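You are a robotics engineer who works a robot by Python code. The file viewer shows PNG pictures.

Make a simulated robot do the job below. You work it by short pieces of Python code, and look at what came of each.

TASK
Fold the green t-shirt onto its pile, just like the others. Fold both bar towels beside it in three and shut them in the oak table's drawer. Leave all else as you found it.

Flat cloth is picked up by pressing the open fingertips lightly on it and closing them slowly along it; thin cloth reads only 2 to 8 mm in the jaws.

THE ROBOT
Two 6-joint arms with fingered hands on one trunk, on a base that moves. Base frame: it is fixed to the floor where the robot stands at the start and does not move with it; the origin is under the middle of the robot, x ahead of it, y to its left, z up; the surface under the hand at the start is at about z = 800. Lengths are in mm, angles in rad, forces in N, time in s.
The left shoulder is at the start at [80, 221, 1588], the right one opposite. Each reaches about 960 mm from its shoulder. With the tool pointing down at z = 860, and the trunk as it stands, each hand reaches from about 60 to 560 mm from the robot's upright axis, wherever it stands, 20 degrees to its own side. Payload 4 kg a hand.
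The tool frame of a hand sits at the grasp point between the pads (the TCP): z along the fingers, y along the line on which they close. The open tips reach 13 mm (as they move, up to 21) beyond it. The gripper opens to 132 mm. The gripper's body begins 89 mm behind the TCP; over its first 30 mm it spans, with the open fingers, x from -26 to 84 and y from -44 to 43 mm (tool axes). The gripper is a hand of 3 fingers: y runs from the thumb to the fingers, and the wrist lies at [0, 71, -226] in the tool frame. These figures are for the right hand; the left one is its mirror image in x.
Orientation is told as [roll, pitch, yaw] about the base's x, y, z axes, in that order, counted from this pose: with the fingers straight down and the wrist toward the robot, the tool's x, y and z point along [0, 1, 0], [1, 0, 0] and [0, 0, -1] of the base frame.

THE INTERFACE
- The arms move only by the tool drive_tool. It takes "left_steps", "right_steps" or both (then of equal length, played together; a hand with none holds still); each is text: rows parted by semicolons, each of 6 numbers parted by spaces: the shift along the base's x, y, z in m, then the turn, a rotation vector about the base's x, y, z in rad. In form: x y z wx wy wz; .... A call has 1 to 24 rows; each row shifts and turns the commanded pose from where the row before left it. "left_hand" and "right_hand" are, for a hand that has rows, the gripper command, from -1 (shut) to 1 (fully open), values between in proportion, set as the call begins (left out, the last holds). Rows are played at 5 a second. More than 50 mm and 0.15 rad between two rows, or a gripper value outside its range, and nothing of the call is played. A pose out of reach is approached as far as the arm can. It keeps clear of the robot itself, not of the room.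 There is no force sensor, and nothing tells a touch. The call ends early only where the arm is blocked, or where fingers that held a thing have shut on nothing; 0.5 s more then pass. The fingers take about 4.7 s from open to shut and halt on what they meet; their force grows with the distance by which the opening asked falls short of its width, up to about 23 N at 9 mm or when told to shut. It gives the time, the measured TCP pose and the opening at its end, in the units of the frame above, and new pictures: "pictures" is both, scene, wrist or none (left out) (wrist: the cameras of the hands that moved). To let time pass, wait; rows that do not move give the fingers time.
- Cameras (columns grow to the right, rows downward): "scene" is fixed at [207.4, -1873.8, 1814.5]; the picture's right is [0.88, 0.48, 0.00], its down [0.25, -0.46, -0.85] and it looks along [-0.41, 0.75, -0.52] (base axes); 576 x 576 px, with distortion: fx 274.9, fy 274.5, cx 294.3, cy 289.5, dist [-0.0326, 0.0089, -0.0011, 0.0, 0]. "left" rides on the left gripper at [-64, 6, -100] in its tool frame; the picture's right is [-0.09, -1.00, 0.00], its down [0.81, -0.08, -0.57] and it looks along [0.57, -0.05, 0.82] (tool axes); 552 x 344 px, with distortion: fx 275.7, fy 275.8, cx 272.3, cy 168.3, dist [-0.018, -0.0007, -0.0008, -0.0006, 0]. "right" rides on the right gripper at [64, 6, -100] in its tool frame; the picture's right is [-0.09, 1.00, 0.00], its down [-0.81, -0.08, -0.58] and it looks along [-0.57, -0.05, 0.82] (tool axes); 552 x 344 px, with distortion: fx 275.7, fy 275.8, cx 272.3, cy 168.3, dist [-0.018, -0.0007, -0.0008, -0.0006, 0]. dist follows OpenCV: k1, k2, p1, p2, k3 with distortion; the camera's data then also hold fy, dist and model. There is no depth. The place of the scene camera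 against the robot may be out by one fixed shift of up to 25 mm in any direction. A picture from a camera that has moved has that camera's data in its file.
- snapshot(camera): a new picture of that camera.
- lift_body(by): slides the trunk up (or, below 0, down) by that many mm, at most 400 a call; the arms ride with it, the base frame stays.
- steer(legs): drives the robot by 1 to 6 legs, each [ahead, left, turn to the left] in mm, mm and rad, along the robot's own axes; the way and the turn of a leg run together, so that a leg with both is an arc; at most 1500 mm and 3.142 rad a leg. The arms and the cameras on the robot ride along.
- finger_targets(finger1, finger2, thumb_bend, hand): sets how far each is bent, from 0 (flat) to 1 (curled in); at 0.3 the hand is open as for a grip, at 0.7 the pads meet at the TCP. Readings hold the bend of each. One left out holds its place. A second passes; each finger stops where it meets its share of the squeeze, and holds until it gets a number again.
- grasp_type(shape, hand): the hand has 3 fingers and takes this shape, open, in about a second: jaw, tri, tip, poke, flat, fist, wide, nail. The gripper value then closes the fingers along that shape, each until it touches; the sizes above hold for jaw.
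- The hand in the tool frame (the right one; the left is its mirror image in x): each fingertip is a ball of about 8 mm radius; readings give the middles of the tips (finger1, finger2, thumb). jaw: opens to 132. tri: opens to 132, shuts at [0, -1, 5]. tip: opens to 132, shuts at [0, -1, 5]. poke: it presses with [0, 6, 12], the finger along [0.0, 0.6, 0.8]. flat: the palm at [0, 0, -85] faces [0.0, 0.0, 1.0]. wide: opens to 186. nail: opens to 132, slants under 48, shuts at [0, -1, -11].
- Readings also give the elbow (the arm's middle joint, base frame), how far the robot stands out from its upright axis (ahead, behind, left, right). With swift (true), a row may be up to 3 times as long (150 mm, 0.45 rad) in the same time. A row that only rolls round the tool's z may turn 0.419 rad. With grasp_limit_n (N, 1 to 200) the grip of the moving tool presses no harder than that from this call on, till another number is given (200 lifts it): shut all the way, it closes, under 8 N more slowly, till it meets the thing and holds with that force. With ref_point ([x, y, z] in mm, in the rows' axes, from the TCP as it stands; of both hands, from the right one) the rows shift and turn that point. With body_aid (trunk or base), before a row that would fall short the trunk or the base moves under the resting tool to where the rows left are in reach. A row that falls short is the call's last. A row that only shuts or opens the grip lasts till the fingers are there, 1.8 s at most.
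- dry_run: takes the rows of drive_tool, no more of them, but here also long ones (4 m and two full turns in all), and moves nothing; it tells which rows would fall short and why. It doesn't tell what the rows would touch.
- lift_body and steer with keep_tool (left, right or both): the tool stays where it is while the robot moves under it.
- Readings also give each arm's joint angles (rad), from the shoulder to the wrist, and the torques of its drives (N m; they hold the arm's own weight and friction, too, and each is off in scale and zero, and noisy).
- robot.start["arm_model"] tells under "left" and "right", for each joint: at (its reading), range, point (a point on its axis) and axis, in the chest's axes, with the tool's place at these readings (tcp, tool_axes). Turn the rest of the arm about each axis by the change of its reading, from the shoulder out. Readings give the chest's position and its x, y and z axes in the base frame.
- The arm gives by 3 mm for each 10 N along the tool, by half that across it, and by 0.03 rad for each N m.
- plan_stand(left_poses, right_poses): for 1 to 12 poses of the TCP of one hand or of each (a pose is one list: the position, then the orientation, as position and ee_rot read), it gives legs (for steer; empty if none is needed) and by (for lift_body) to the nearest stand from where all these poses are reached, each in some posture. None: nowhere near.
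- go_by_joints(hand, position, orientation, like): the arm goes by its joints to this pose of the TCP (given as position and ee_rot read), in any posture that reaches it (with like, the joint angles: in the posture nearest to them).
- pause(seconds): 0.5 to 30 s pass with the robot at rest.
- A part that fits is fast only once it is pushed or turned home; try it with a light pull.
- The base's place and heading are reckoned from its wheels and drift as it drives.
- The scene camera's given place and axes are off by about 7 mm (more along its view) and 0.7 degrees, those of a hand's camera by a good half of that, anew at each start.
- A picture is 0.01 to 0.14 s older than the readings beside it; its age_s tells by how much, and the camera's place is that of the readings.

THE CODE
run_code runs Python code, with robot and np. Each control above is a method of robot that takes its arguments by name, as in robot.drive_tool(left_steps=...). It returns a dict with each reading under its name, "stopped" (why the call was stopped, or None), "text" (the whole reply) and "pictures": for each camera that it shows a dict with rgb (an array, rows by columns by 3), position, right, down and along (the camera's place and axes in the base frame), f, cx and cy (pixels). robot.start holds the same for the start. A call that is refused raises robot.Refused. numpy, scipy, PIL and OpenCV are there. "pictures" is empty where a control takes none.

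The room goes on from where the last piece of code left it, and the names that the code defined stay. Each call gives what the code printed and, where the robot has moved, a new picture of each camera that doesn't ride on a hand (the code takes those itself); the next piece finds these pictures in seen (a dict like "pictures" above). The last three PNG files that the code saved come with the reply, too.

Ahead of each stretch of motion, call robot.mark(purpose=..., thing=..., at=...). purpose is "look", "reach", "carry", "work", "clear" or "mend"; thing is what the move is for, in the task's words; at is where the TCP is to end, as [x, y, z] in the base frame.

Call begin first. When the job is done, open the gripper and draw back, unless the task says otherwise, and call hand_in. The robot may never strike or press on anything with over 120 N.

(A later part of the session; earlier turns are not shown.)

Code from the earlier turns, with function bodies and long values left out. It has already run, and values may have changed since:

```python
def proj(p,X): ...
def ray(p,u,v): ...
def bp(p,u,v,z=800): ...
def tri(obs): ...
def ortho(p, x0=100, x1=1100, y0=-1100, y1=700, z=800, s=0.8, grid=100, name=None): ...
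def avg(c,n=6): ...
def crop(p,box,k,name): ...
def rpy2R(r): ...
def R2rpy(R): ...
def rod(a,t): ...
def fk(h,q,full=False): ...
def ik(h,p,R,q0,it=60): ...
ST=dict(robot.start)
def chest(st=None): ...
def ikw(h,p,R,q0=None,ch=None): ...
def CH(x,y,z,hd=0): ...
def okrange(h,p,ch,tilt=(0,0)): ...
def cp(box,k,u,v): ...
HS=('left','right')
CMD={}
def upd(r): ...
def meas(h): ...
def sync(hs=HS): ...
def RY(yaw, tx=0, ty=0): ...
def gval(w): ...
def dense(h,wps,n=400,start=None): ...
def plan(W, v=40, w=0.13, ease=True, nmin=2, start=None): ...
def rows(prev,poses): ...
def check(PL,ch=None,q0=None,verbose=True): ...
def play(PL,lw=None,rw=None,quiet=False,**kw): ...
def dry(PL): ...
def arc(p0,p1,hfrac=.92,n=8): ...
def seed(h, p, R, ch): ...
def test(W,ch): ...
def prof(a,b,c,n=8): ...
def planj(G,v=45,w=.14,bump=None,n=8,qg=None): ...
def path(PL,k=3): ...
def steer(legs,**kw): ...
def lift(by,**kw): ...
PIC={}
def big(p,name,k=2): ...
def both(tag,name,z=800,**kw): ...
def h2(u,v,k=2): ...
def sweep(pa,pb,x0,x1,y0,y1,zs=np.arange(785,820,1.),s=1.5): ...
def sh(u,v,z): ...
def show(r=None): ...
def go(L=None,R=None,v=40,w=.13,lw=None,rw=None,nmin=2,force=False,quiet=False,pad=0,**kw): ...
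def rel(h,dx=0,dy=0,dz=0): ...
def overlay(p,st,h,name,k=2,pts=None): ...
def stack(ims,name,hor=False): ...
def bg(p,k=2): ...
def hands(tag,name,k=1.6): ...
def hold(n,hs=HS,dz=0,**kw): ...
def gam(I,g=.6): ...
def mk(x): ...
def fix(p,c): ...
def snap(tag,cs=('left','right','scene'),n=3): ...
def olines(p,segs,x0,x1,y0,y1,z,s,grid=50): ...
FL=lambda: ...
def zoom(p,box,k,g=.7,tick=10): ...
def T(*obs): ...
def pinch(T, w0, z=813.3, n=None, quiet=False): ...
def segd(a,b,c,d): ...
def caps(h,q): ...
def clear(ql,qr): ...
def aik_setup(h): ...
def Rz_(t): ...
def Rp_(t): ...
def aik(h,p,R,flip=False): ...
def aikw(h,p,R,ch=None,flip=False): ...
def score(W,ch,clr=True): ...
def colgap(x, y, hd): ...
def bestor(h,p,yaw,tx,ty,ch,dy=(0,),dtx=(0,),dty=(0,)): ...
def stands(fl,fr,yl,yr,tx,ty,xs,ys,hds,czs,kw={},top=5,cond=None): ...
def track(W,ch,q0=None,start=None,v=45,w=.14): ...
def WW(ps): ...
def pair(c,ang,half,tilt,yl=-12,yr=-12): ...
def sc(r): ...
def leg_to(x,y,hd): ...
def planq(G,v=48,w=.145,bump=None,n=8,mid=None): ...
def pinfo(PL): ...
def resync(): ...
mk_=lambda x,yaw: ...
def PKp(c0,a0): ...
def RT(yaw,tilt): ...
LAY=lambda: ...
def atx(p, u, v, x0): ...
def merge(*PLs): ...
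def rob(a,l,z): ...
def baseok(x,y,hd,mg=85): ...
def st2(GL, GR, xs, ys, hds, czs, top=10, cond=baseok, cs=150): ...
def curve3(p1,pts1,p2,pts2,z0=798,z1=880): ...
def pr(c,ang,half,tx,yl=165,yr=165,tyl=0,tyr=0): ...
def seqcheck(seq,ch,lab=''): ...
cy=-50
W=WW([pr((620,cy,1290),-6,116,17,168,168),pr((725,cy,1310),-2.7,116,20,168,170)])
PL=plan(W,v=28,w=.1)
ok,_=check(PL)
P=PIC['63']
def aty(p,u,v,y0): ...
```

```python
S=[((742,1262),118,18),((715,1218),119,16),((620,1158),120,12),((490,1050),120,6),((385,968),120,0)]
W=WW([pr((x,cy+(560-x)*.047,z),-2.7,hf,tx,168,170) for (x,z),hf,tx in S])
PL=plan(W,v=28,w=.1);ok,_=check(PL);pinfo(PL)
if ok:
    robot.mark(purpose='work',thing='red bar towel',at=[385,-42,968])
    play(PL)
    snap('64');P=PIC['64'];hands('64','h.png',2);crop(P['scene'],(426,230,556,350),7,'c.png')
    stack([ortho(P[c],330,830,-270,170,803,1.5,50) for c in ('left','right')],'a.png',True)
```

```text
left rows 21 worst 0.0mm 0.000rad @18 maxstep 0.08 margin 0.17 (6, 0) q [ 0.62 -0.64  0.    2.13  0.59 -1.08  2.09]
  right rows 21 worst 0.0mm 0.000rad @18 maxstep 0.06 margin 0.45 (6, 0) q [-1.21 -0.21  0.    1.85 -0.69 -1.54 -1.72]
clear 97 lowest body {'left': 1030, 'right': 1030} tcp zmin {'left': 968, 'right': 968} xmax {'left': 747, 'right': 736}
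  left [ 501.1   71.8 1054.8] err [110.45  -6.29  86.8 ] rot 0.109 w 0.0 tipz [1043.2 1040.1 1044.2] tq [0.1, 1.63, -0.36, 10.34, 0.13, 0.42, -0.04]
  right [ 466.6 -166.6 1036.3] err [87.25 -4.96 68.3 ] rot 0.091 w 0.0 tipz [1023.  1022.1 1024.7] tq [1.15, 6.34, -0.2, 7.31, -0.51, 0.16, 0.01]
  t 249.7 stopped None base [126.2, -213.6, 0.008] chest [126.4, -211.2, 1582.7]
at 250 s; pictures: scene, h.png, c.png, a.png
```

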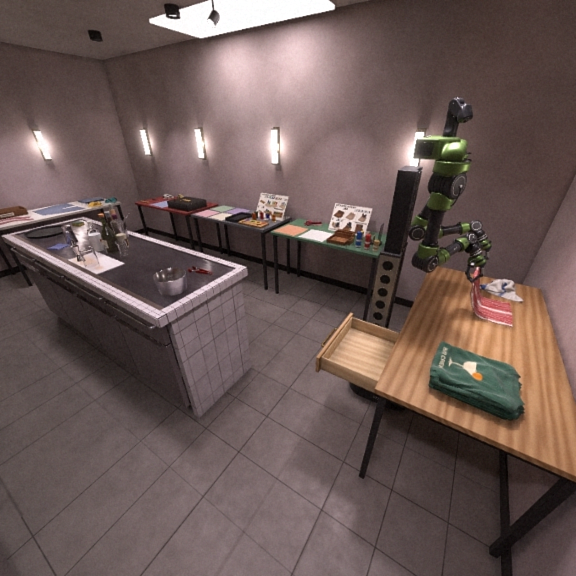

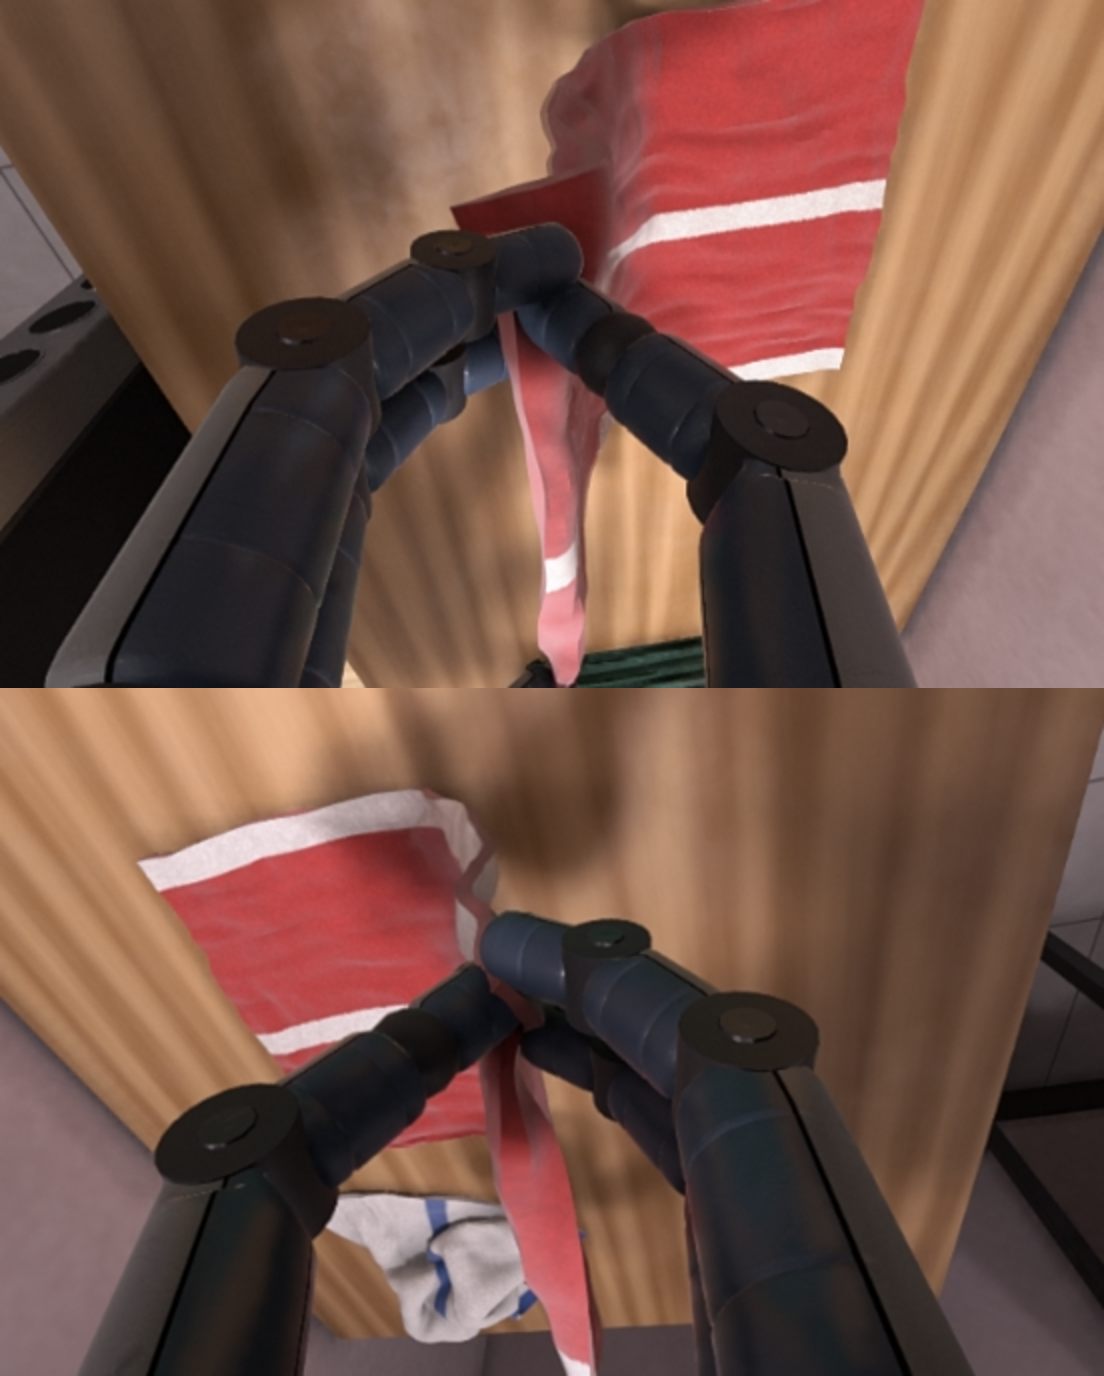

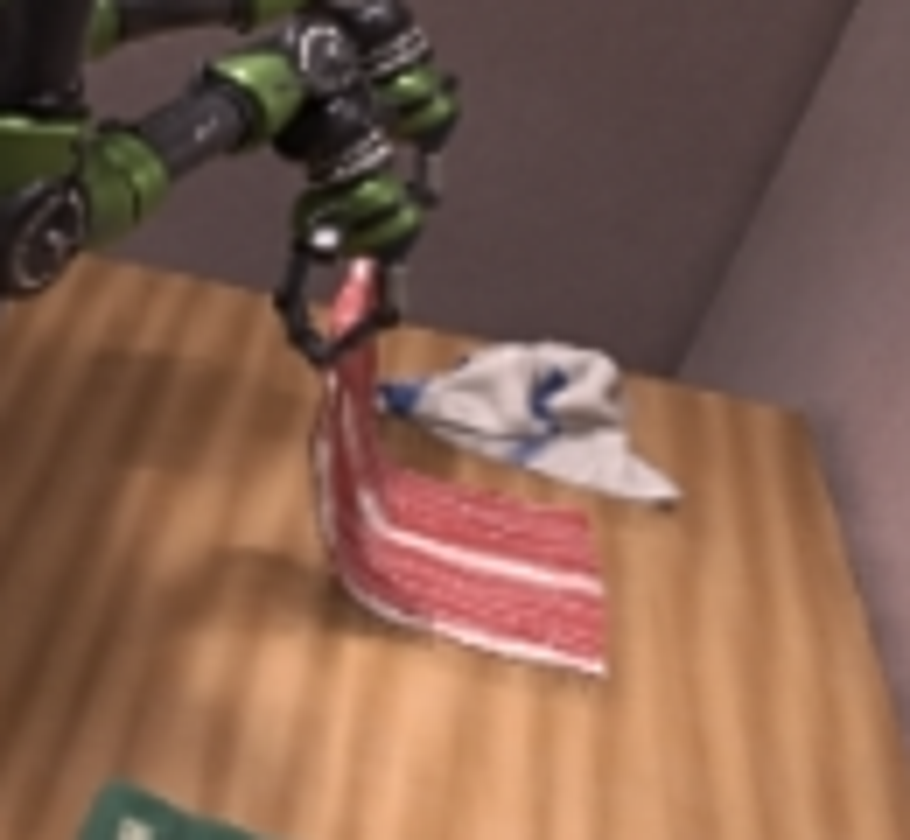

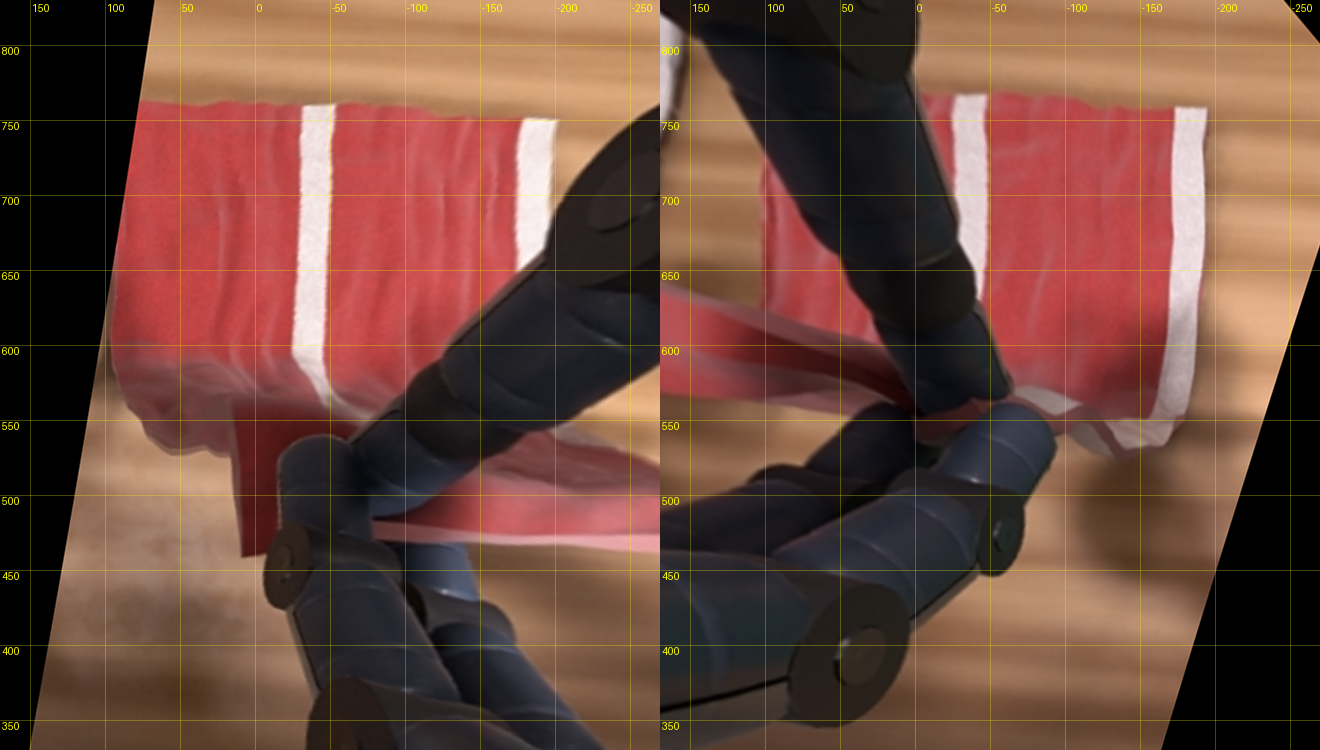

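```python
print([l for l in ST['text'].split('\n') if 'reach' in l or 'short' in l or 'elbow' in l or 'joint angles' in l])
sync()
r0=robot.dry_run(left_steps='0 0 0 0 0 0',right_steps='0 0 0 0 0 0');print(r0['text'])
for h in HS:
    p,R=meas(h);print(h,[(p+R@np.array(t)).round(1).tolist() for t in ST[h+'_fingertips']])
print('hang corner',T(('63','left',200.5,20),('63','scene',510,298.5)))
stack([zoom(P['scene'],(462,268,520,332),14),zoom(P['right'],(170,30,290,170),6.4)],'a.png',True)
```

```text
['left_joint angles: [0.38, -0.435, 0.0, 2.248, 0.468, -1.15, 2.452]', 'left_elbow: [90.0, -37.0, 1227.0]', "left hand out of reach, approached as far as the arm can: row 16 (row 16: the arm would meet the robot's body; short by 27.0 mm and 0.017 rad)", 'right_joint angles: [-1.023, -0.131, 0.0, 1.955, -0.73, -1.513, -1.969]', 'right_elbow: [199.0, -442.0, 1206.0]']
every row is in reach
left fingertips at the last pose, as now bent (base frame): [[506.0, 83.0, 1051.0], [494.0, 62.0, 1049.0], [506.0, 71.0, 1051.0]]
right fingertips at the last pose, as now bent (base frame): [[464.0, -178.0, 1031.0], [464.0, -154.0, 1030.0], [475.0, -168.0, 1033.0]]
left [[504.6, 82.9, 1051.2], [494.5, 61.3, 1048.1], [505.8, 70.9, 1052.2]]
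right [[463.3, -177.9, 1031.0], [463.1, -153.8, 1030.1], [475.0, -168.7, 1032.7]]
hang corner (array([757.04,  83.57, 849.35]), [array([-8.6, -0.1]), array([2.7, 0.5])])
at 250 s; pictures: scene, a.png
```

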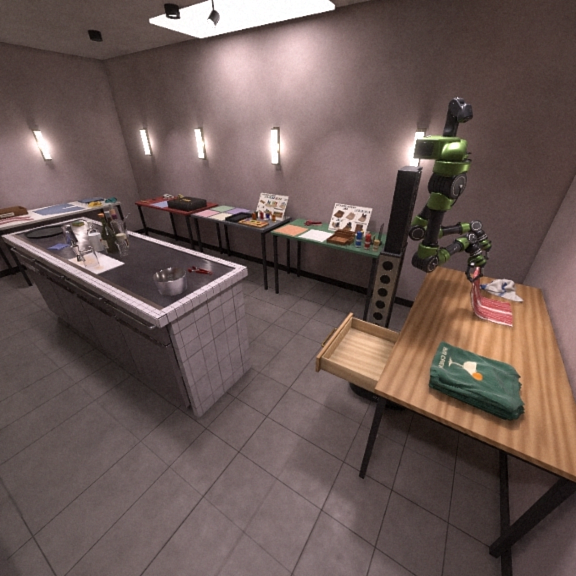

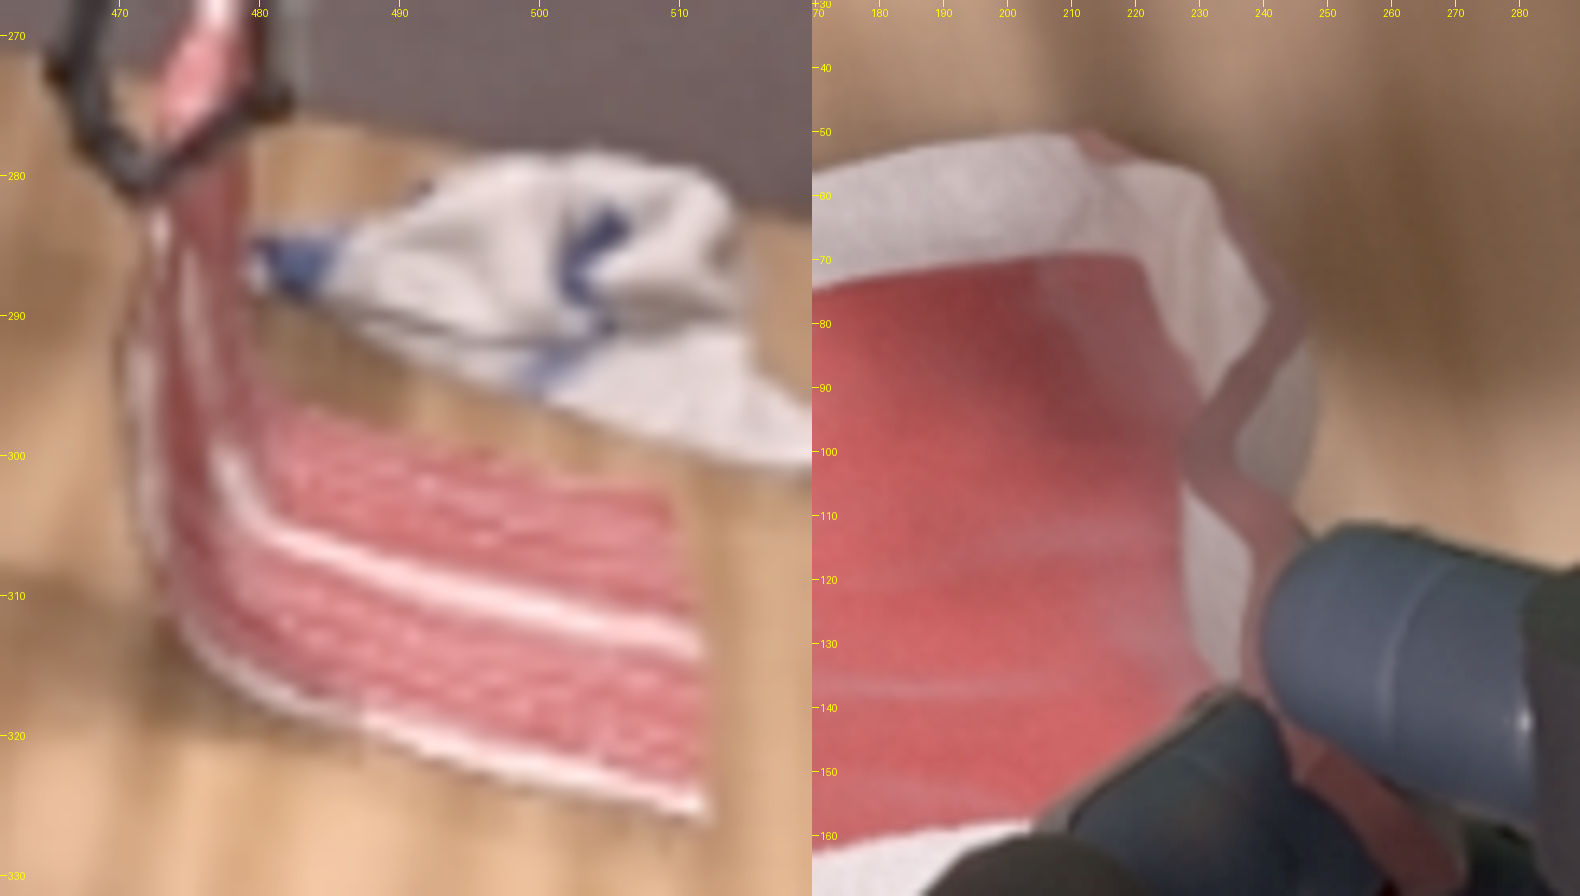

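```python
pts=[(512,325.5),(500,323),(487,319.5),(479,316.5),(474,312),(471.5,303),(471,293),(473,283),(472.5,279.5)]
ys=[-187,-184,-180,-178,-177,-177,-177,-178,-178]
X=np.array([aty(P['scene'],u,v,y) for (u,v),y in zip(pts,ys)]);print(X,np.linalg.norm(np.diff(X,axis=0),axis=1).sum())
def dryok(PL,v=True):
    n=len(next(iter(PL.values())));idx=np.unique(np.linspace(0,n-1,min(n,24)).round().astype(int))
    t=robot.dry_run(**{h+'_steps':rows(CMD[h],[PL[h][i] for i in idx]) for h in PL})['text']
    ok=t.startswith('every')
    if v and not ok: print([l[:230] for l in t.split('\n') if 'short' in l])
    return ok
for x,z,tx in [(470,960,0),(470,960,-10),(450,950,-10),(430,950,-10),(450,950,-20),(430,950,-20)]:
    W=WW([pr((x,cy+4,z),-2.7,120,tx,168,170)]);PL=plan(W,v=20,w=.1);print(x,z,tx,dryok(PL))
```

```text
[[ 738. -187.  813.]
 [ 680. -184.  808.]
 [ 613. -180.  807.]
 [ 568. -178.  812.]
 [ 535. -177.  834.]
 [ 504. -177.  890.]
 [ 482. -177.  955.]
 [ 473. -178. 1021.]
 [ 464. -178. 1042.]] 432.5094589765554
["left hand would fall short: row 2, 3, 4, 5, 6 (row 2: the arm would meet the robot's body; short by 11.0 mm and 0.017 rad; another posture of the arm reaches the last pose; with body_aid the robot looks for a place from which the "]
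470 960 0 False
470 960 -10 True
450 950 -10 True
["left hand would fall short: row 3, 4, 5, 6, 7, 8 (row 3: the arm would meet the robot's body; short by 20.0 mm and 0.052 rad; another posture of the arm reaches the last pose; with body_aid the robot looks for a place from which t"]
430 950 -10 False
450 950 -20 True
430 950 -20 True
at 250 s; pictures: scene
```

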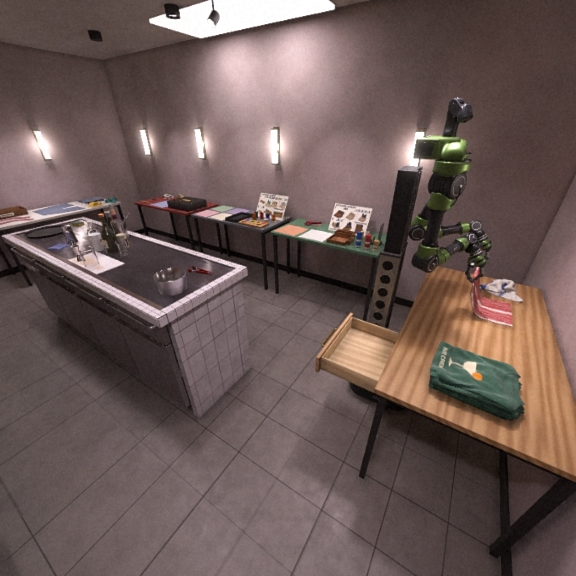

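```python
S=[((468,1000),-8),((455,958),-14),((490,922),-18),((545,878),-24),((588,842),-28)]
W=WW([pr((x,-51+(600-x)*.035,z),-2.5,120,tx,168,170) for (x,z),tx in S])
PL=plan(W,v=22,w=.1);ok,_=check(PL);pinfo(PL)
if ok and dryok(PL):
    robot.mark(purpose='work',thing='red bar towel',at=[604,-51,826])
    play(PL)
    snap('65');P=PIC['65'];hands('65','h.png',2);crop(P['scene'],(426,250,556,350),7,'c.png')
    stack([ortho(P[c],380,830,-270,170,804,1.5,50) for c in ('left','right')],'a.png',True)
```

```text
left rows 15 worst 0.0mm 0.000rad @12 maxstep 0.15 margin 0.33 (6, 13) q [ 0.16  0.27  0.    0.94  0.2  -1.05  2.68]
  right rows 15 worst 0.0mm 0.000rad @11 maxstep 0.21 margin 0.40 (3, 14) q [-0.57  0.57  0.    0.43 -0.26 -0.92 -2.24]
clear 117 lowest body {'left': 882, 'right': 882} tcp zmin {'left': 842, 'right': 842} xmax {'left': 593, 'right': 583}
  left [593.   69.5 842.5] err [-0.23  0.19  0.5 ] rot 0.001 w 0.0 tipz [829.8 832.4 829.7] tq [0.86, 9.45, -0.4, 8.14, 0.08, -0.09, 0.01]
  right [ 583.1 -170.3  841.9] err [ 0.33  0.17 -0.1 ] rot 0.004 w 0.0 tipz [831.  830.9 826.5] tq [0.64, 16.91, 0.07, 5.47, -0.21, -0.04, 0.13]
  t 254.0 stopped None base [126.2, -213.6, 0.008] chest [128.6, -210.6, 1582.7]
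at 254 s; pictures: scene, h.png, c.png, a.png
```

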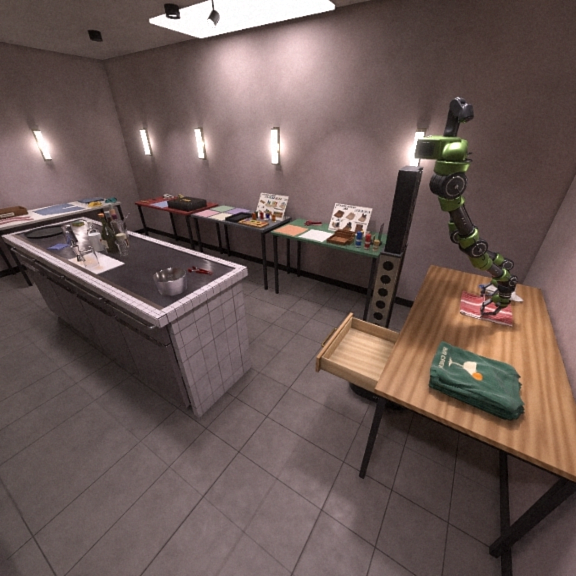

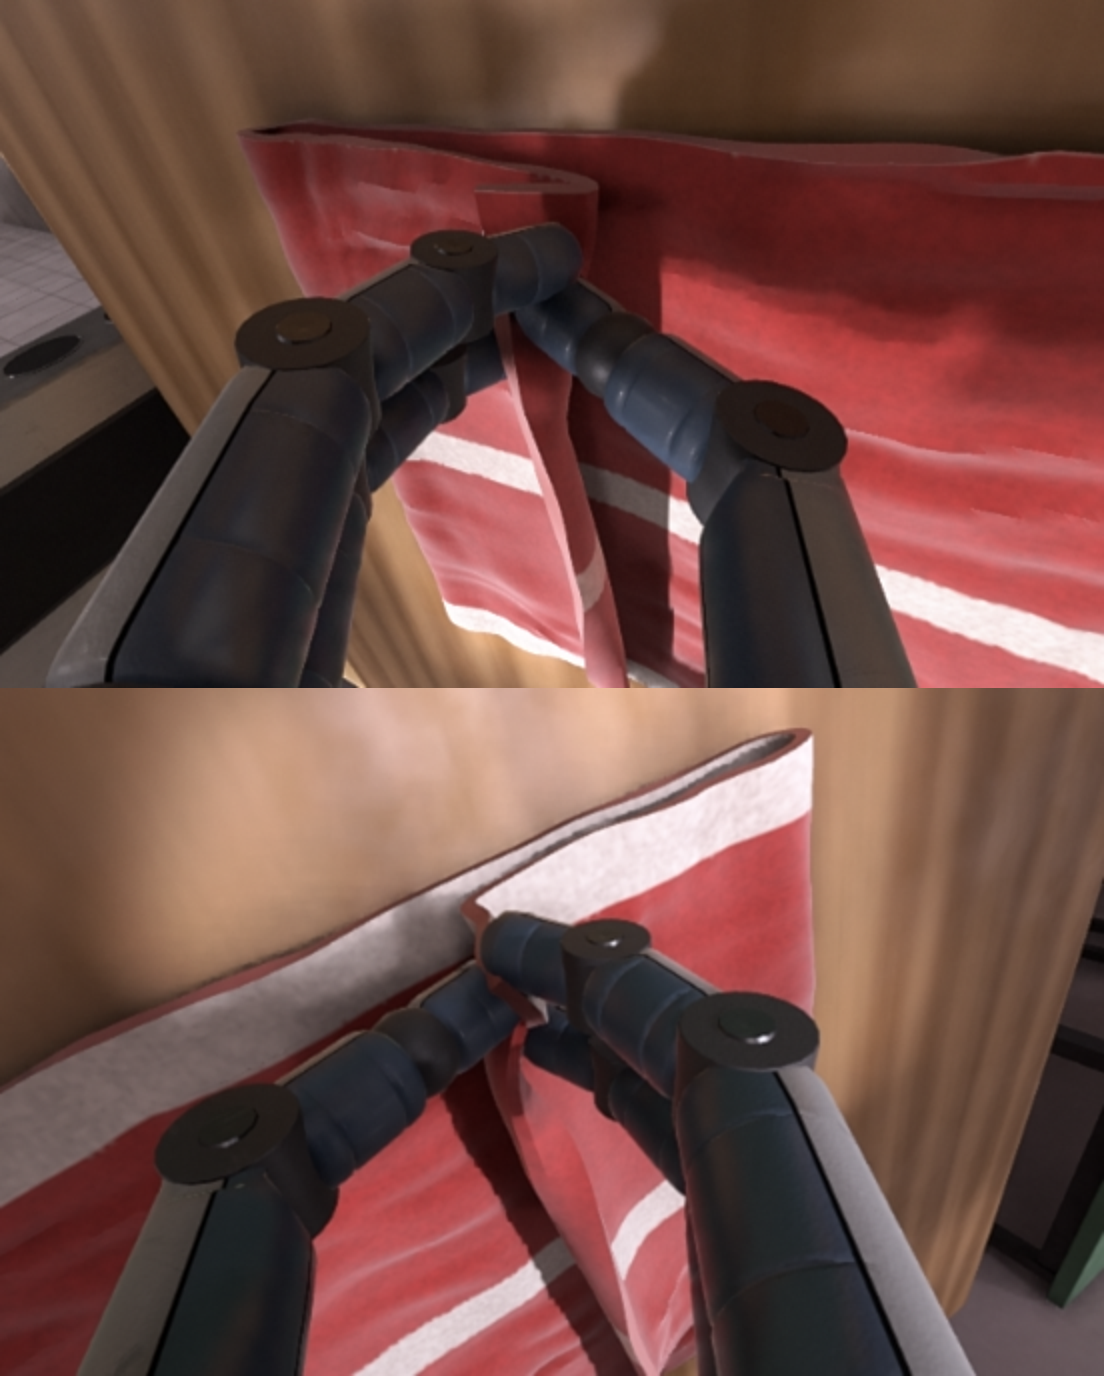

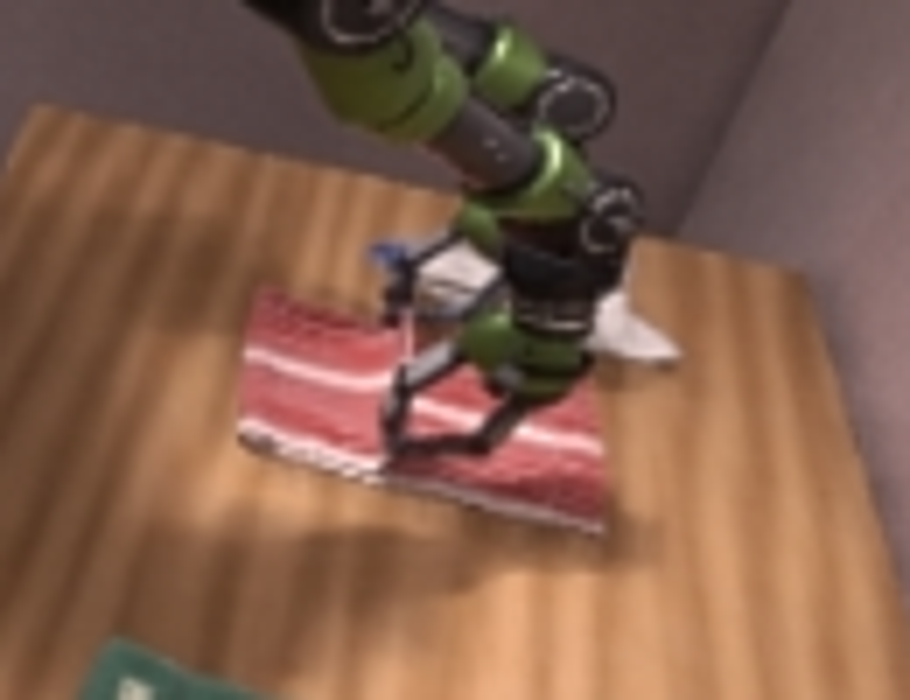

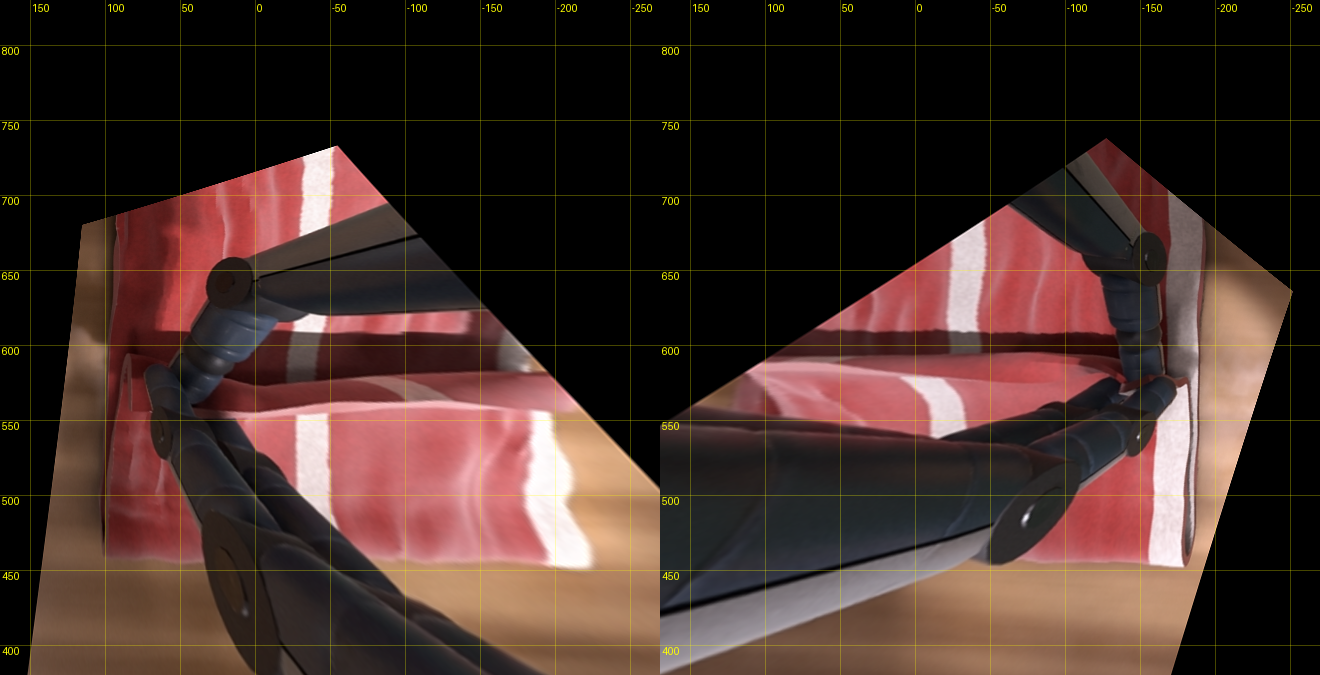

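```python
keep={h:CMD[h] for h in HS}
lift(-90,keep_tool='both')
print({h:(CMD[h][0]-keep[h][0]).round(1) for h in HS})
W=WW([pr((600,-51.5,828),-2.5,120,-30,168,170)]);PL=plan(W,v=12,w=.1)
play(PL,quiet=True)
robot.mark(purpose='clear',thing='red bar towel',at=[690,-54,875])
hold(3,lw=24,rw=24,quiet=True)
W=WW([pr((622,-52,829),-2.5,121,-28,168,170),pr((650,-53,838),-2.5,123,-22,168,170),pr((700,-55,880),-2.5,127,-5,168,170)])
PL=plan(W,v=18,w=.1);ok,_=check(PL)
if ok and dryok(PL):
    play(PL)
    snap('66');P=PIC['66'];hands('66','h.png',2);crop(P['scene'],(426,250,556,350),7,'c.png')
    stack([ortho(P[c],380,830,-270,170,804,1.5,50) for c in ('left','right')],'a.png',True)
```

```text
left [593.3  69.8 842.3] err [0. 0. 0.] rot 0.000 w 0.0 tipz [829.6 832.2 829.5] tq [0.79, 9.64, -0.07, 8.68, -0.06, -0.17, -0.05]
  right [ 583.3 -170.7  842.2] err [0. 0. 0.] rot 0.000 w 0.0 tipz [831.3 831.2 826.8] tq [0.22, 15.59, -0.05, 6.48, -0.2, -0.05, 0.04]
  t 256.1 stopped None base [126.2, -213.6, 0.008] chest [128.4, -210.7, 1493.5]
{'left': array([0.1, 0.5, 0.3]), 'right': array([ 0.5, -0.2,  0.2])}
  left rows 9 worst 0.0mm 0.000rad @4 maxstep 0.05 margin 0.26 (6, 0) q [ 0.17  0.21  0.    1.4   0.29 -1.07  2.66]
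  right rows 9 worst 0.0mm 0.000rad @4 maxstep 0.07 margin 0.64 (6, 1) q [-0.54  0.38  0.    1.17 -0.46 -1.12 -2.28]
  left [705.4  71.1 879.5] err [-0.14 -0.78 -0.5 ] rot 0.003 w 23.1 tipz [867.4 868.5 865. ] tq [1.07, 9.08, -0.45, 10.19, 0.22, 0.41, -0.12]
  right [ 694.5 -181.2  879.9] err [ 0.04  0.68 -0.1 ] rot 0.002 w 23.1 tipz [867.9 867.  866.3] tq [0.75, 15.27, 0.02, 7.38, -0.24, 0.15, 0.04]
  t 261.1 stopped None base [126.2, -213.6, 0.008] chest [128.5, -210.8, 1493.6]
at 261 s; pictures: scene, h.png, c.png, a.png
```

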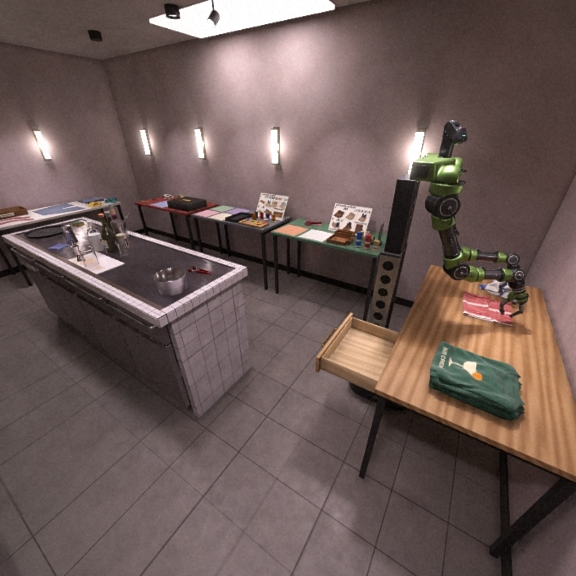

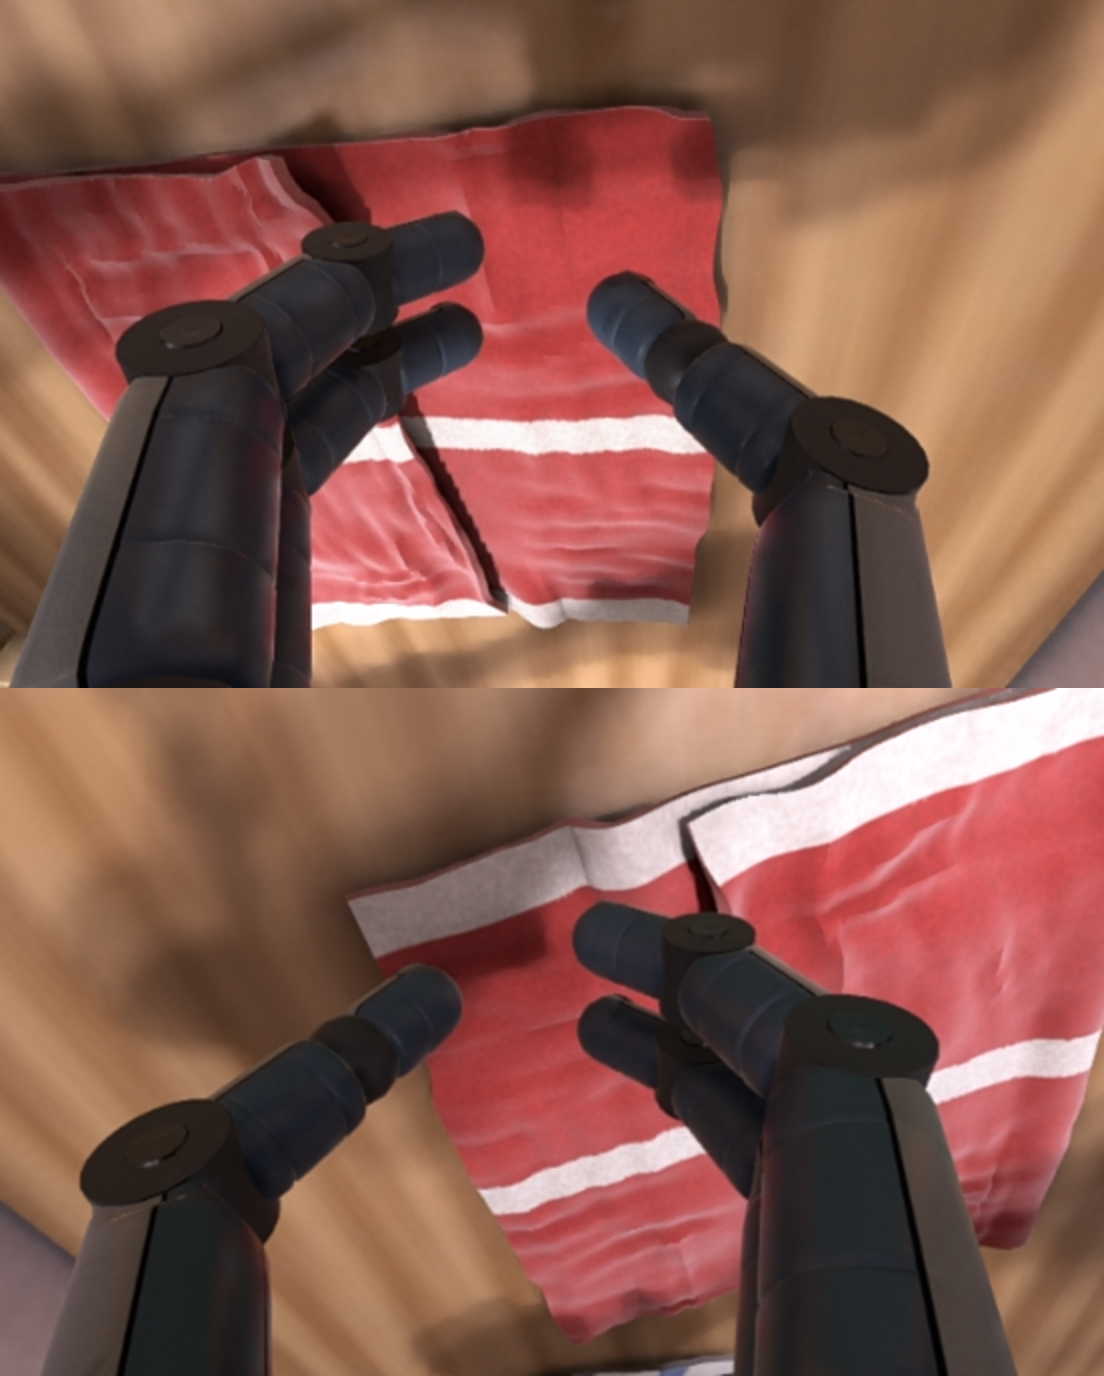

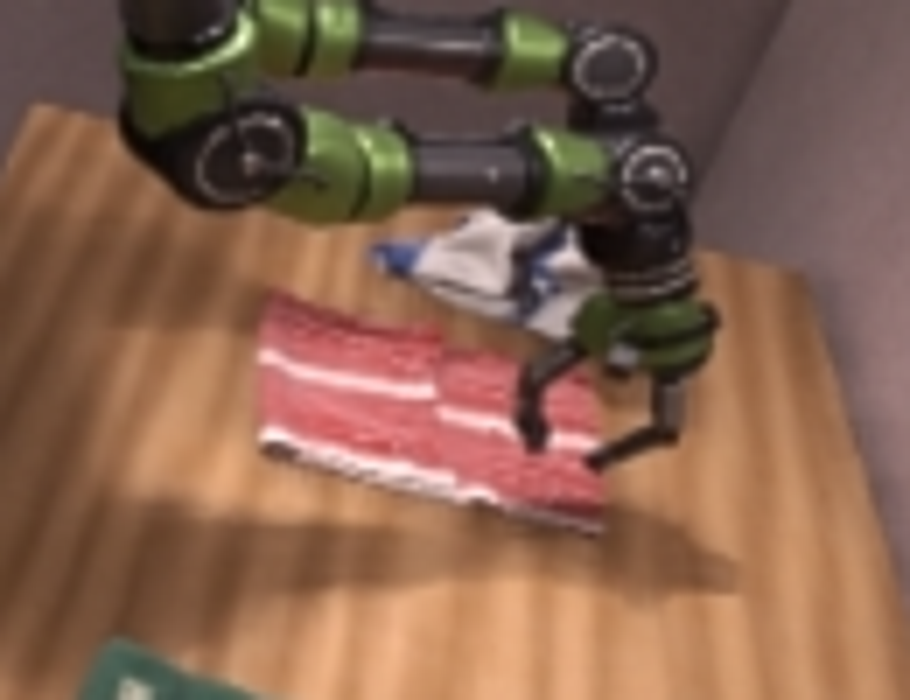

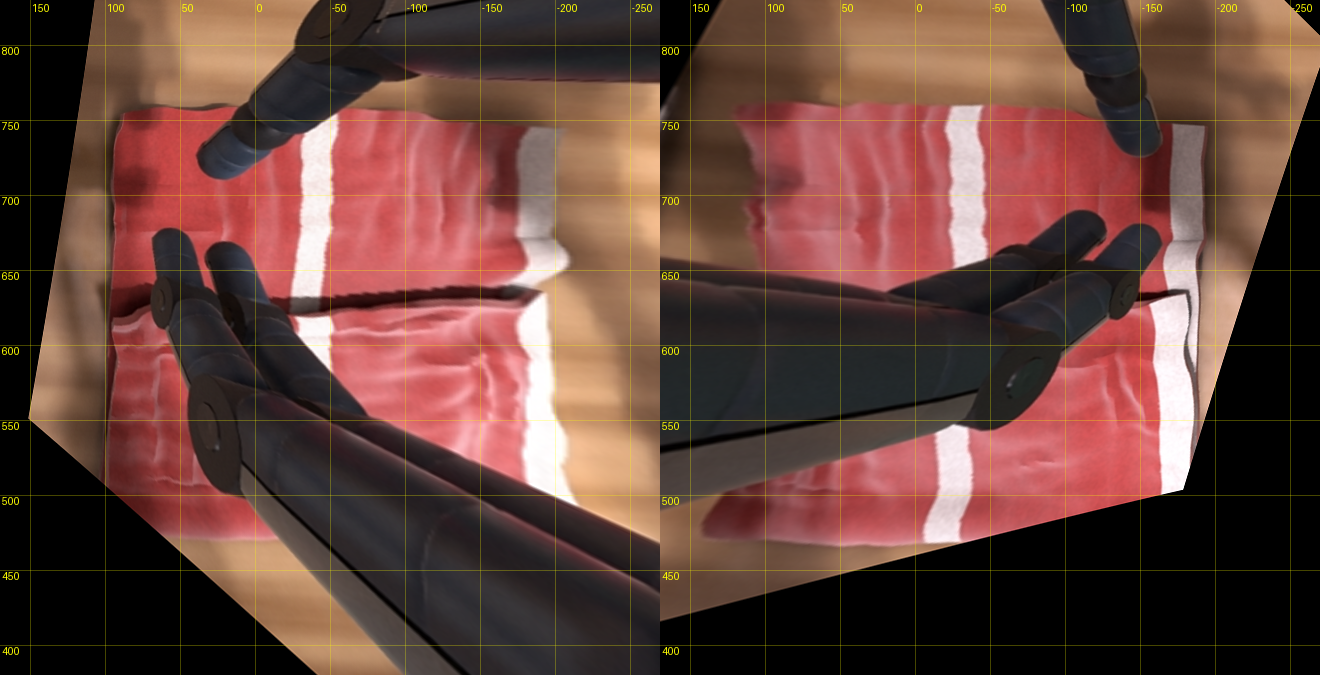

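```python
RLf=RY(176,-5);RRf=RY(176,-5)
robot.mark(purpose='reach',thing='red bar towel',at=[744,73,813])
W={'left':[((738,73,845),RLf),((744.5,73,826),RLf),((744.5,73,812.6),RLf)],'right':[((729,-178,845),RRf),((735.5,-177,826),RRf),((735.5,-177,812.6),RRf)]}
PL=plan(W,v=16,w=.1);ok,_=check(PL)
if ok and dryok(PL):
    play(PL,lw=27,rw=27)
    snap('67',cs=('left','right'));hands('67','h.png',2)
```

```text
left rows 8 worst 0.0mm 0.000rad @5 maxstep 0.07 margin 0.13 (6, 4) q [ 0.14  0.36  0.    0.98  0.18 -0.75  2.85]
  right rows 8 worst 0.0mm 0.000rad @5 maxstep 0.11 margin 0.56 (3, 7) q [-0.49  0.6   0.    0.6  -0.49 -0.72 -2.29]
  left [745.7  72.8 815.9] err [ 1.2 -0.2  3.3] rot 0.005 w 27.4 tipz [804.9 804.8 801.9] tq [0.2, 9.63, 0.02, 5.37, 0.11, -0.23, 0.06]
  right [ 736.5 -176.1  816.1] err [1.  0.9 3.5] rot 0.005 w 25.8 tipz [803.7 803.9 802.4] tq [0.24, 14.56, -0.13, 3.44, 0.17, -0.15, 0.13]
  t 263.1 stopped None base [126.2, -213.6, 0.008] chest [126.8, -211.6, 1493.9]
at 263 s; pictures: scene, h.png
```

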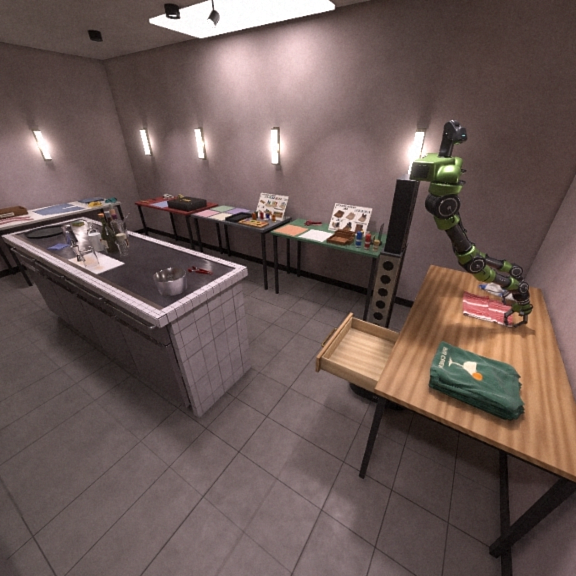

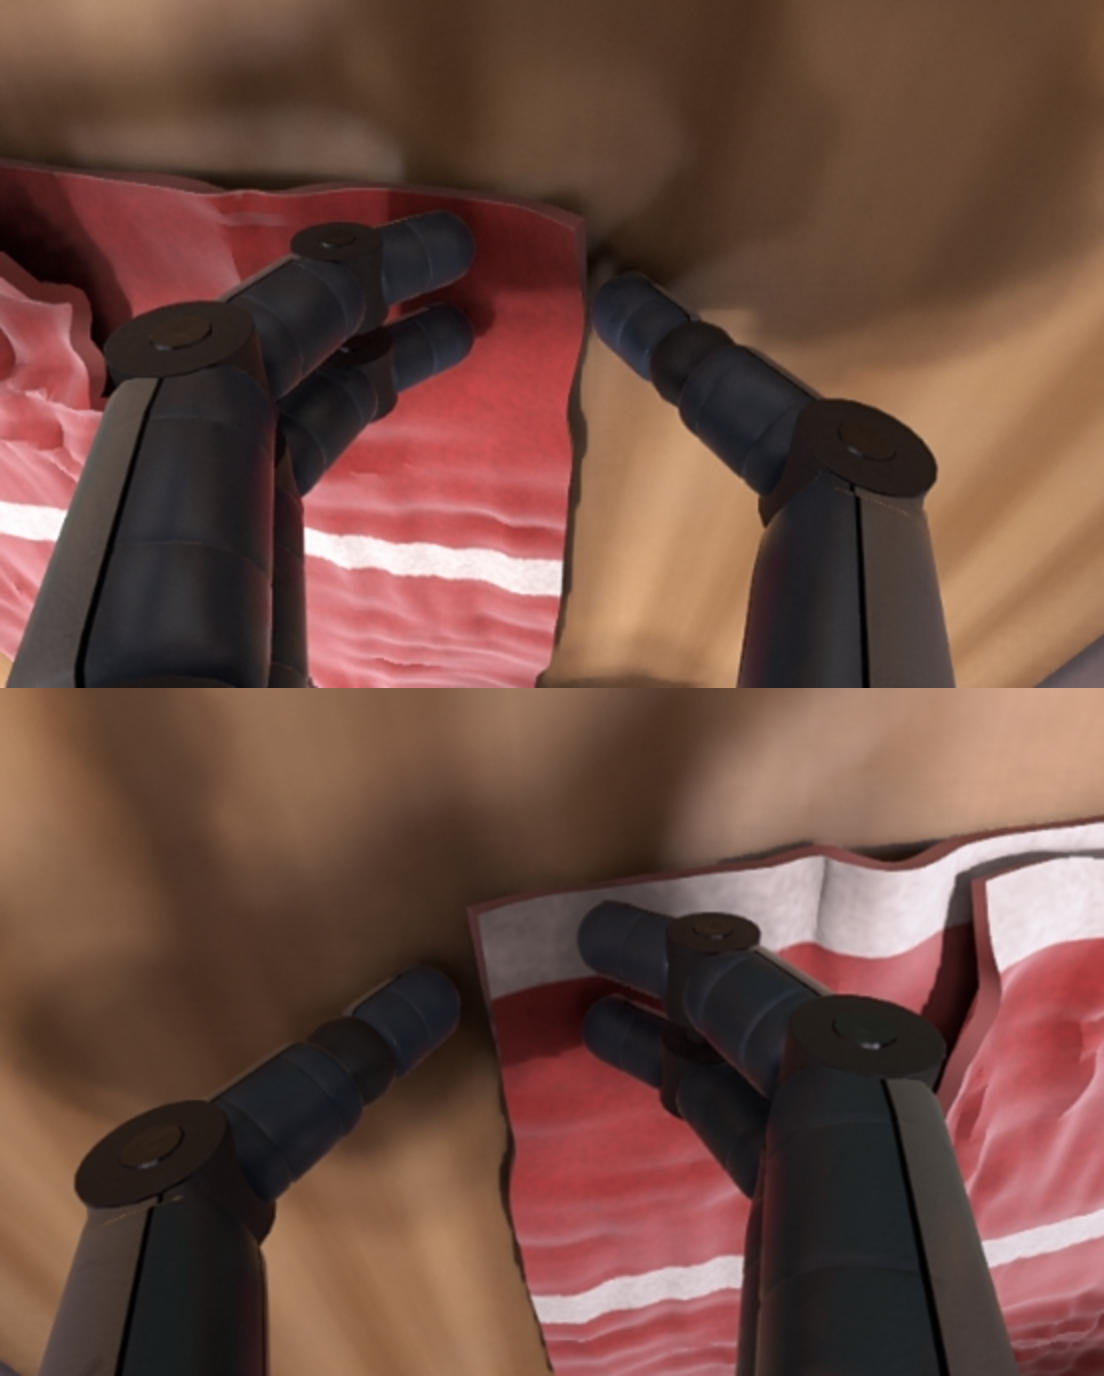

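```python
pinch({'left':(-13.5,.9),'right':(-13,.9)},27,z=813.6,quiet=True)
robot.mark(purpose='work',thing='red bar towel',at=[500,-45,830])
go(L=rel('left',-8,0,36),R=rel('right',-8,0,36),v=16)
snap('68',cs=('left','right'));hands('68','h.png',2);print(ST['left_fingertips'],ST['right_fingertips'])
```

```text
left [723.6  73.7 848.7] err [ 0.6 -0.2 -0.9] rot 0.006 w 0.0 tipz [836.  836.4 835.8] tq [1.35, 10.6, -0.39, 9.86, -0.11, 0.3, -0.15]
  right [ 714.5 -175.4  849. ] err [ 0.   0.7 -0.6] rot 0.005 w 0.0 tipz [837.  837.  836.2] tq [1.17, 16.59, -0.28, 7.1, -0.32, 0.08, -0.03]
  t 266.4 stopped None base [126.2, -213.6, 0.008] chest [129.2, -210.6, 1493.5]
[[-11.7, 3.9, 5.0], [11.9, 5.7, 5.0], [0.1, -9.3, 4.1]] [[11.4, 2.8, 4.4], [-11.9, 3.8, 4.3], [-0.4, -6.9, 4.2]]
at 266 s; pictures: scene, h.png
```

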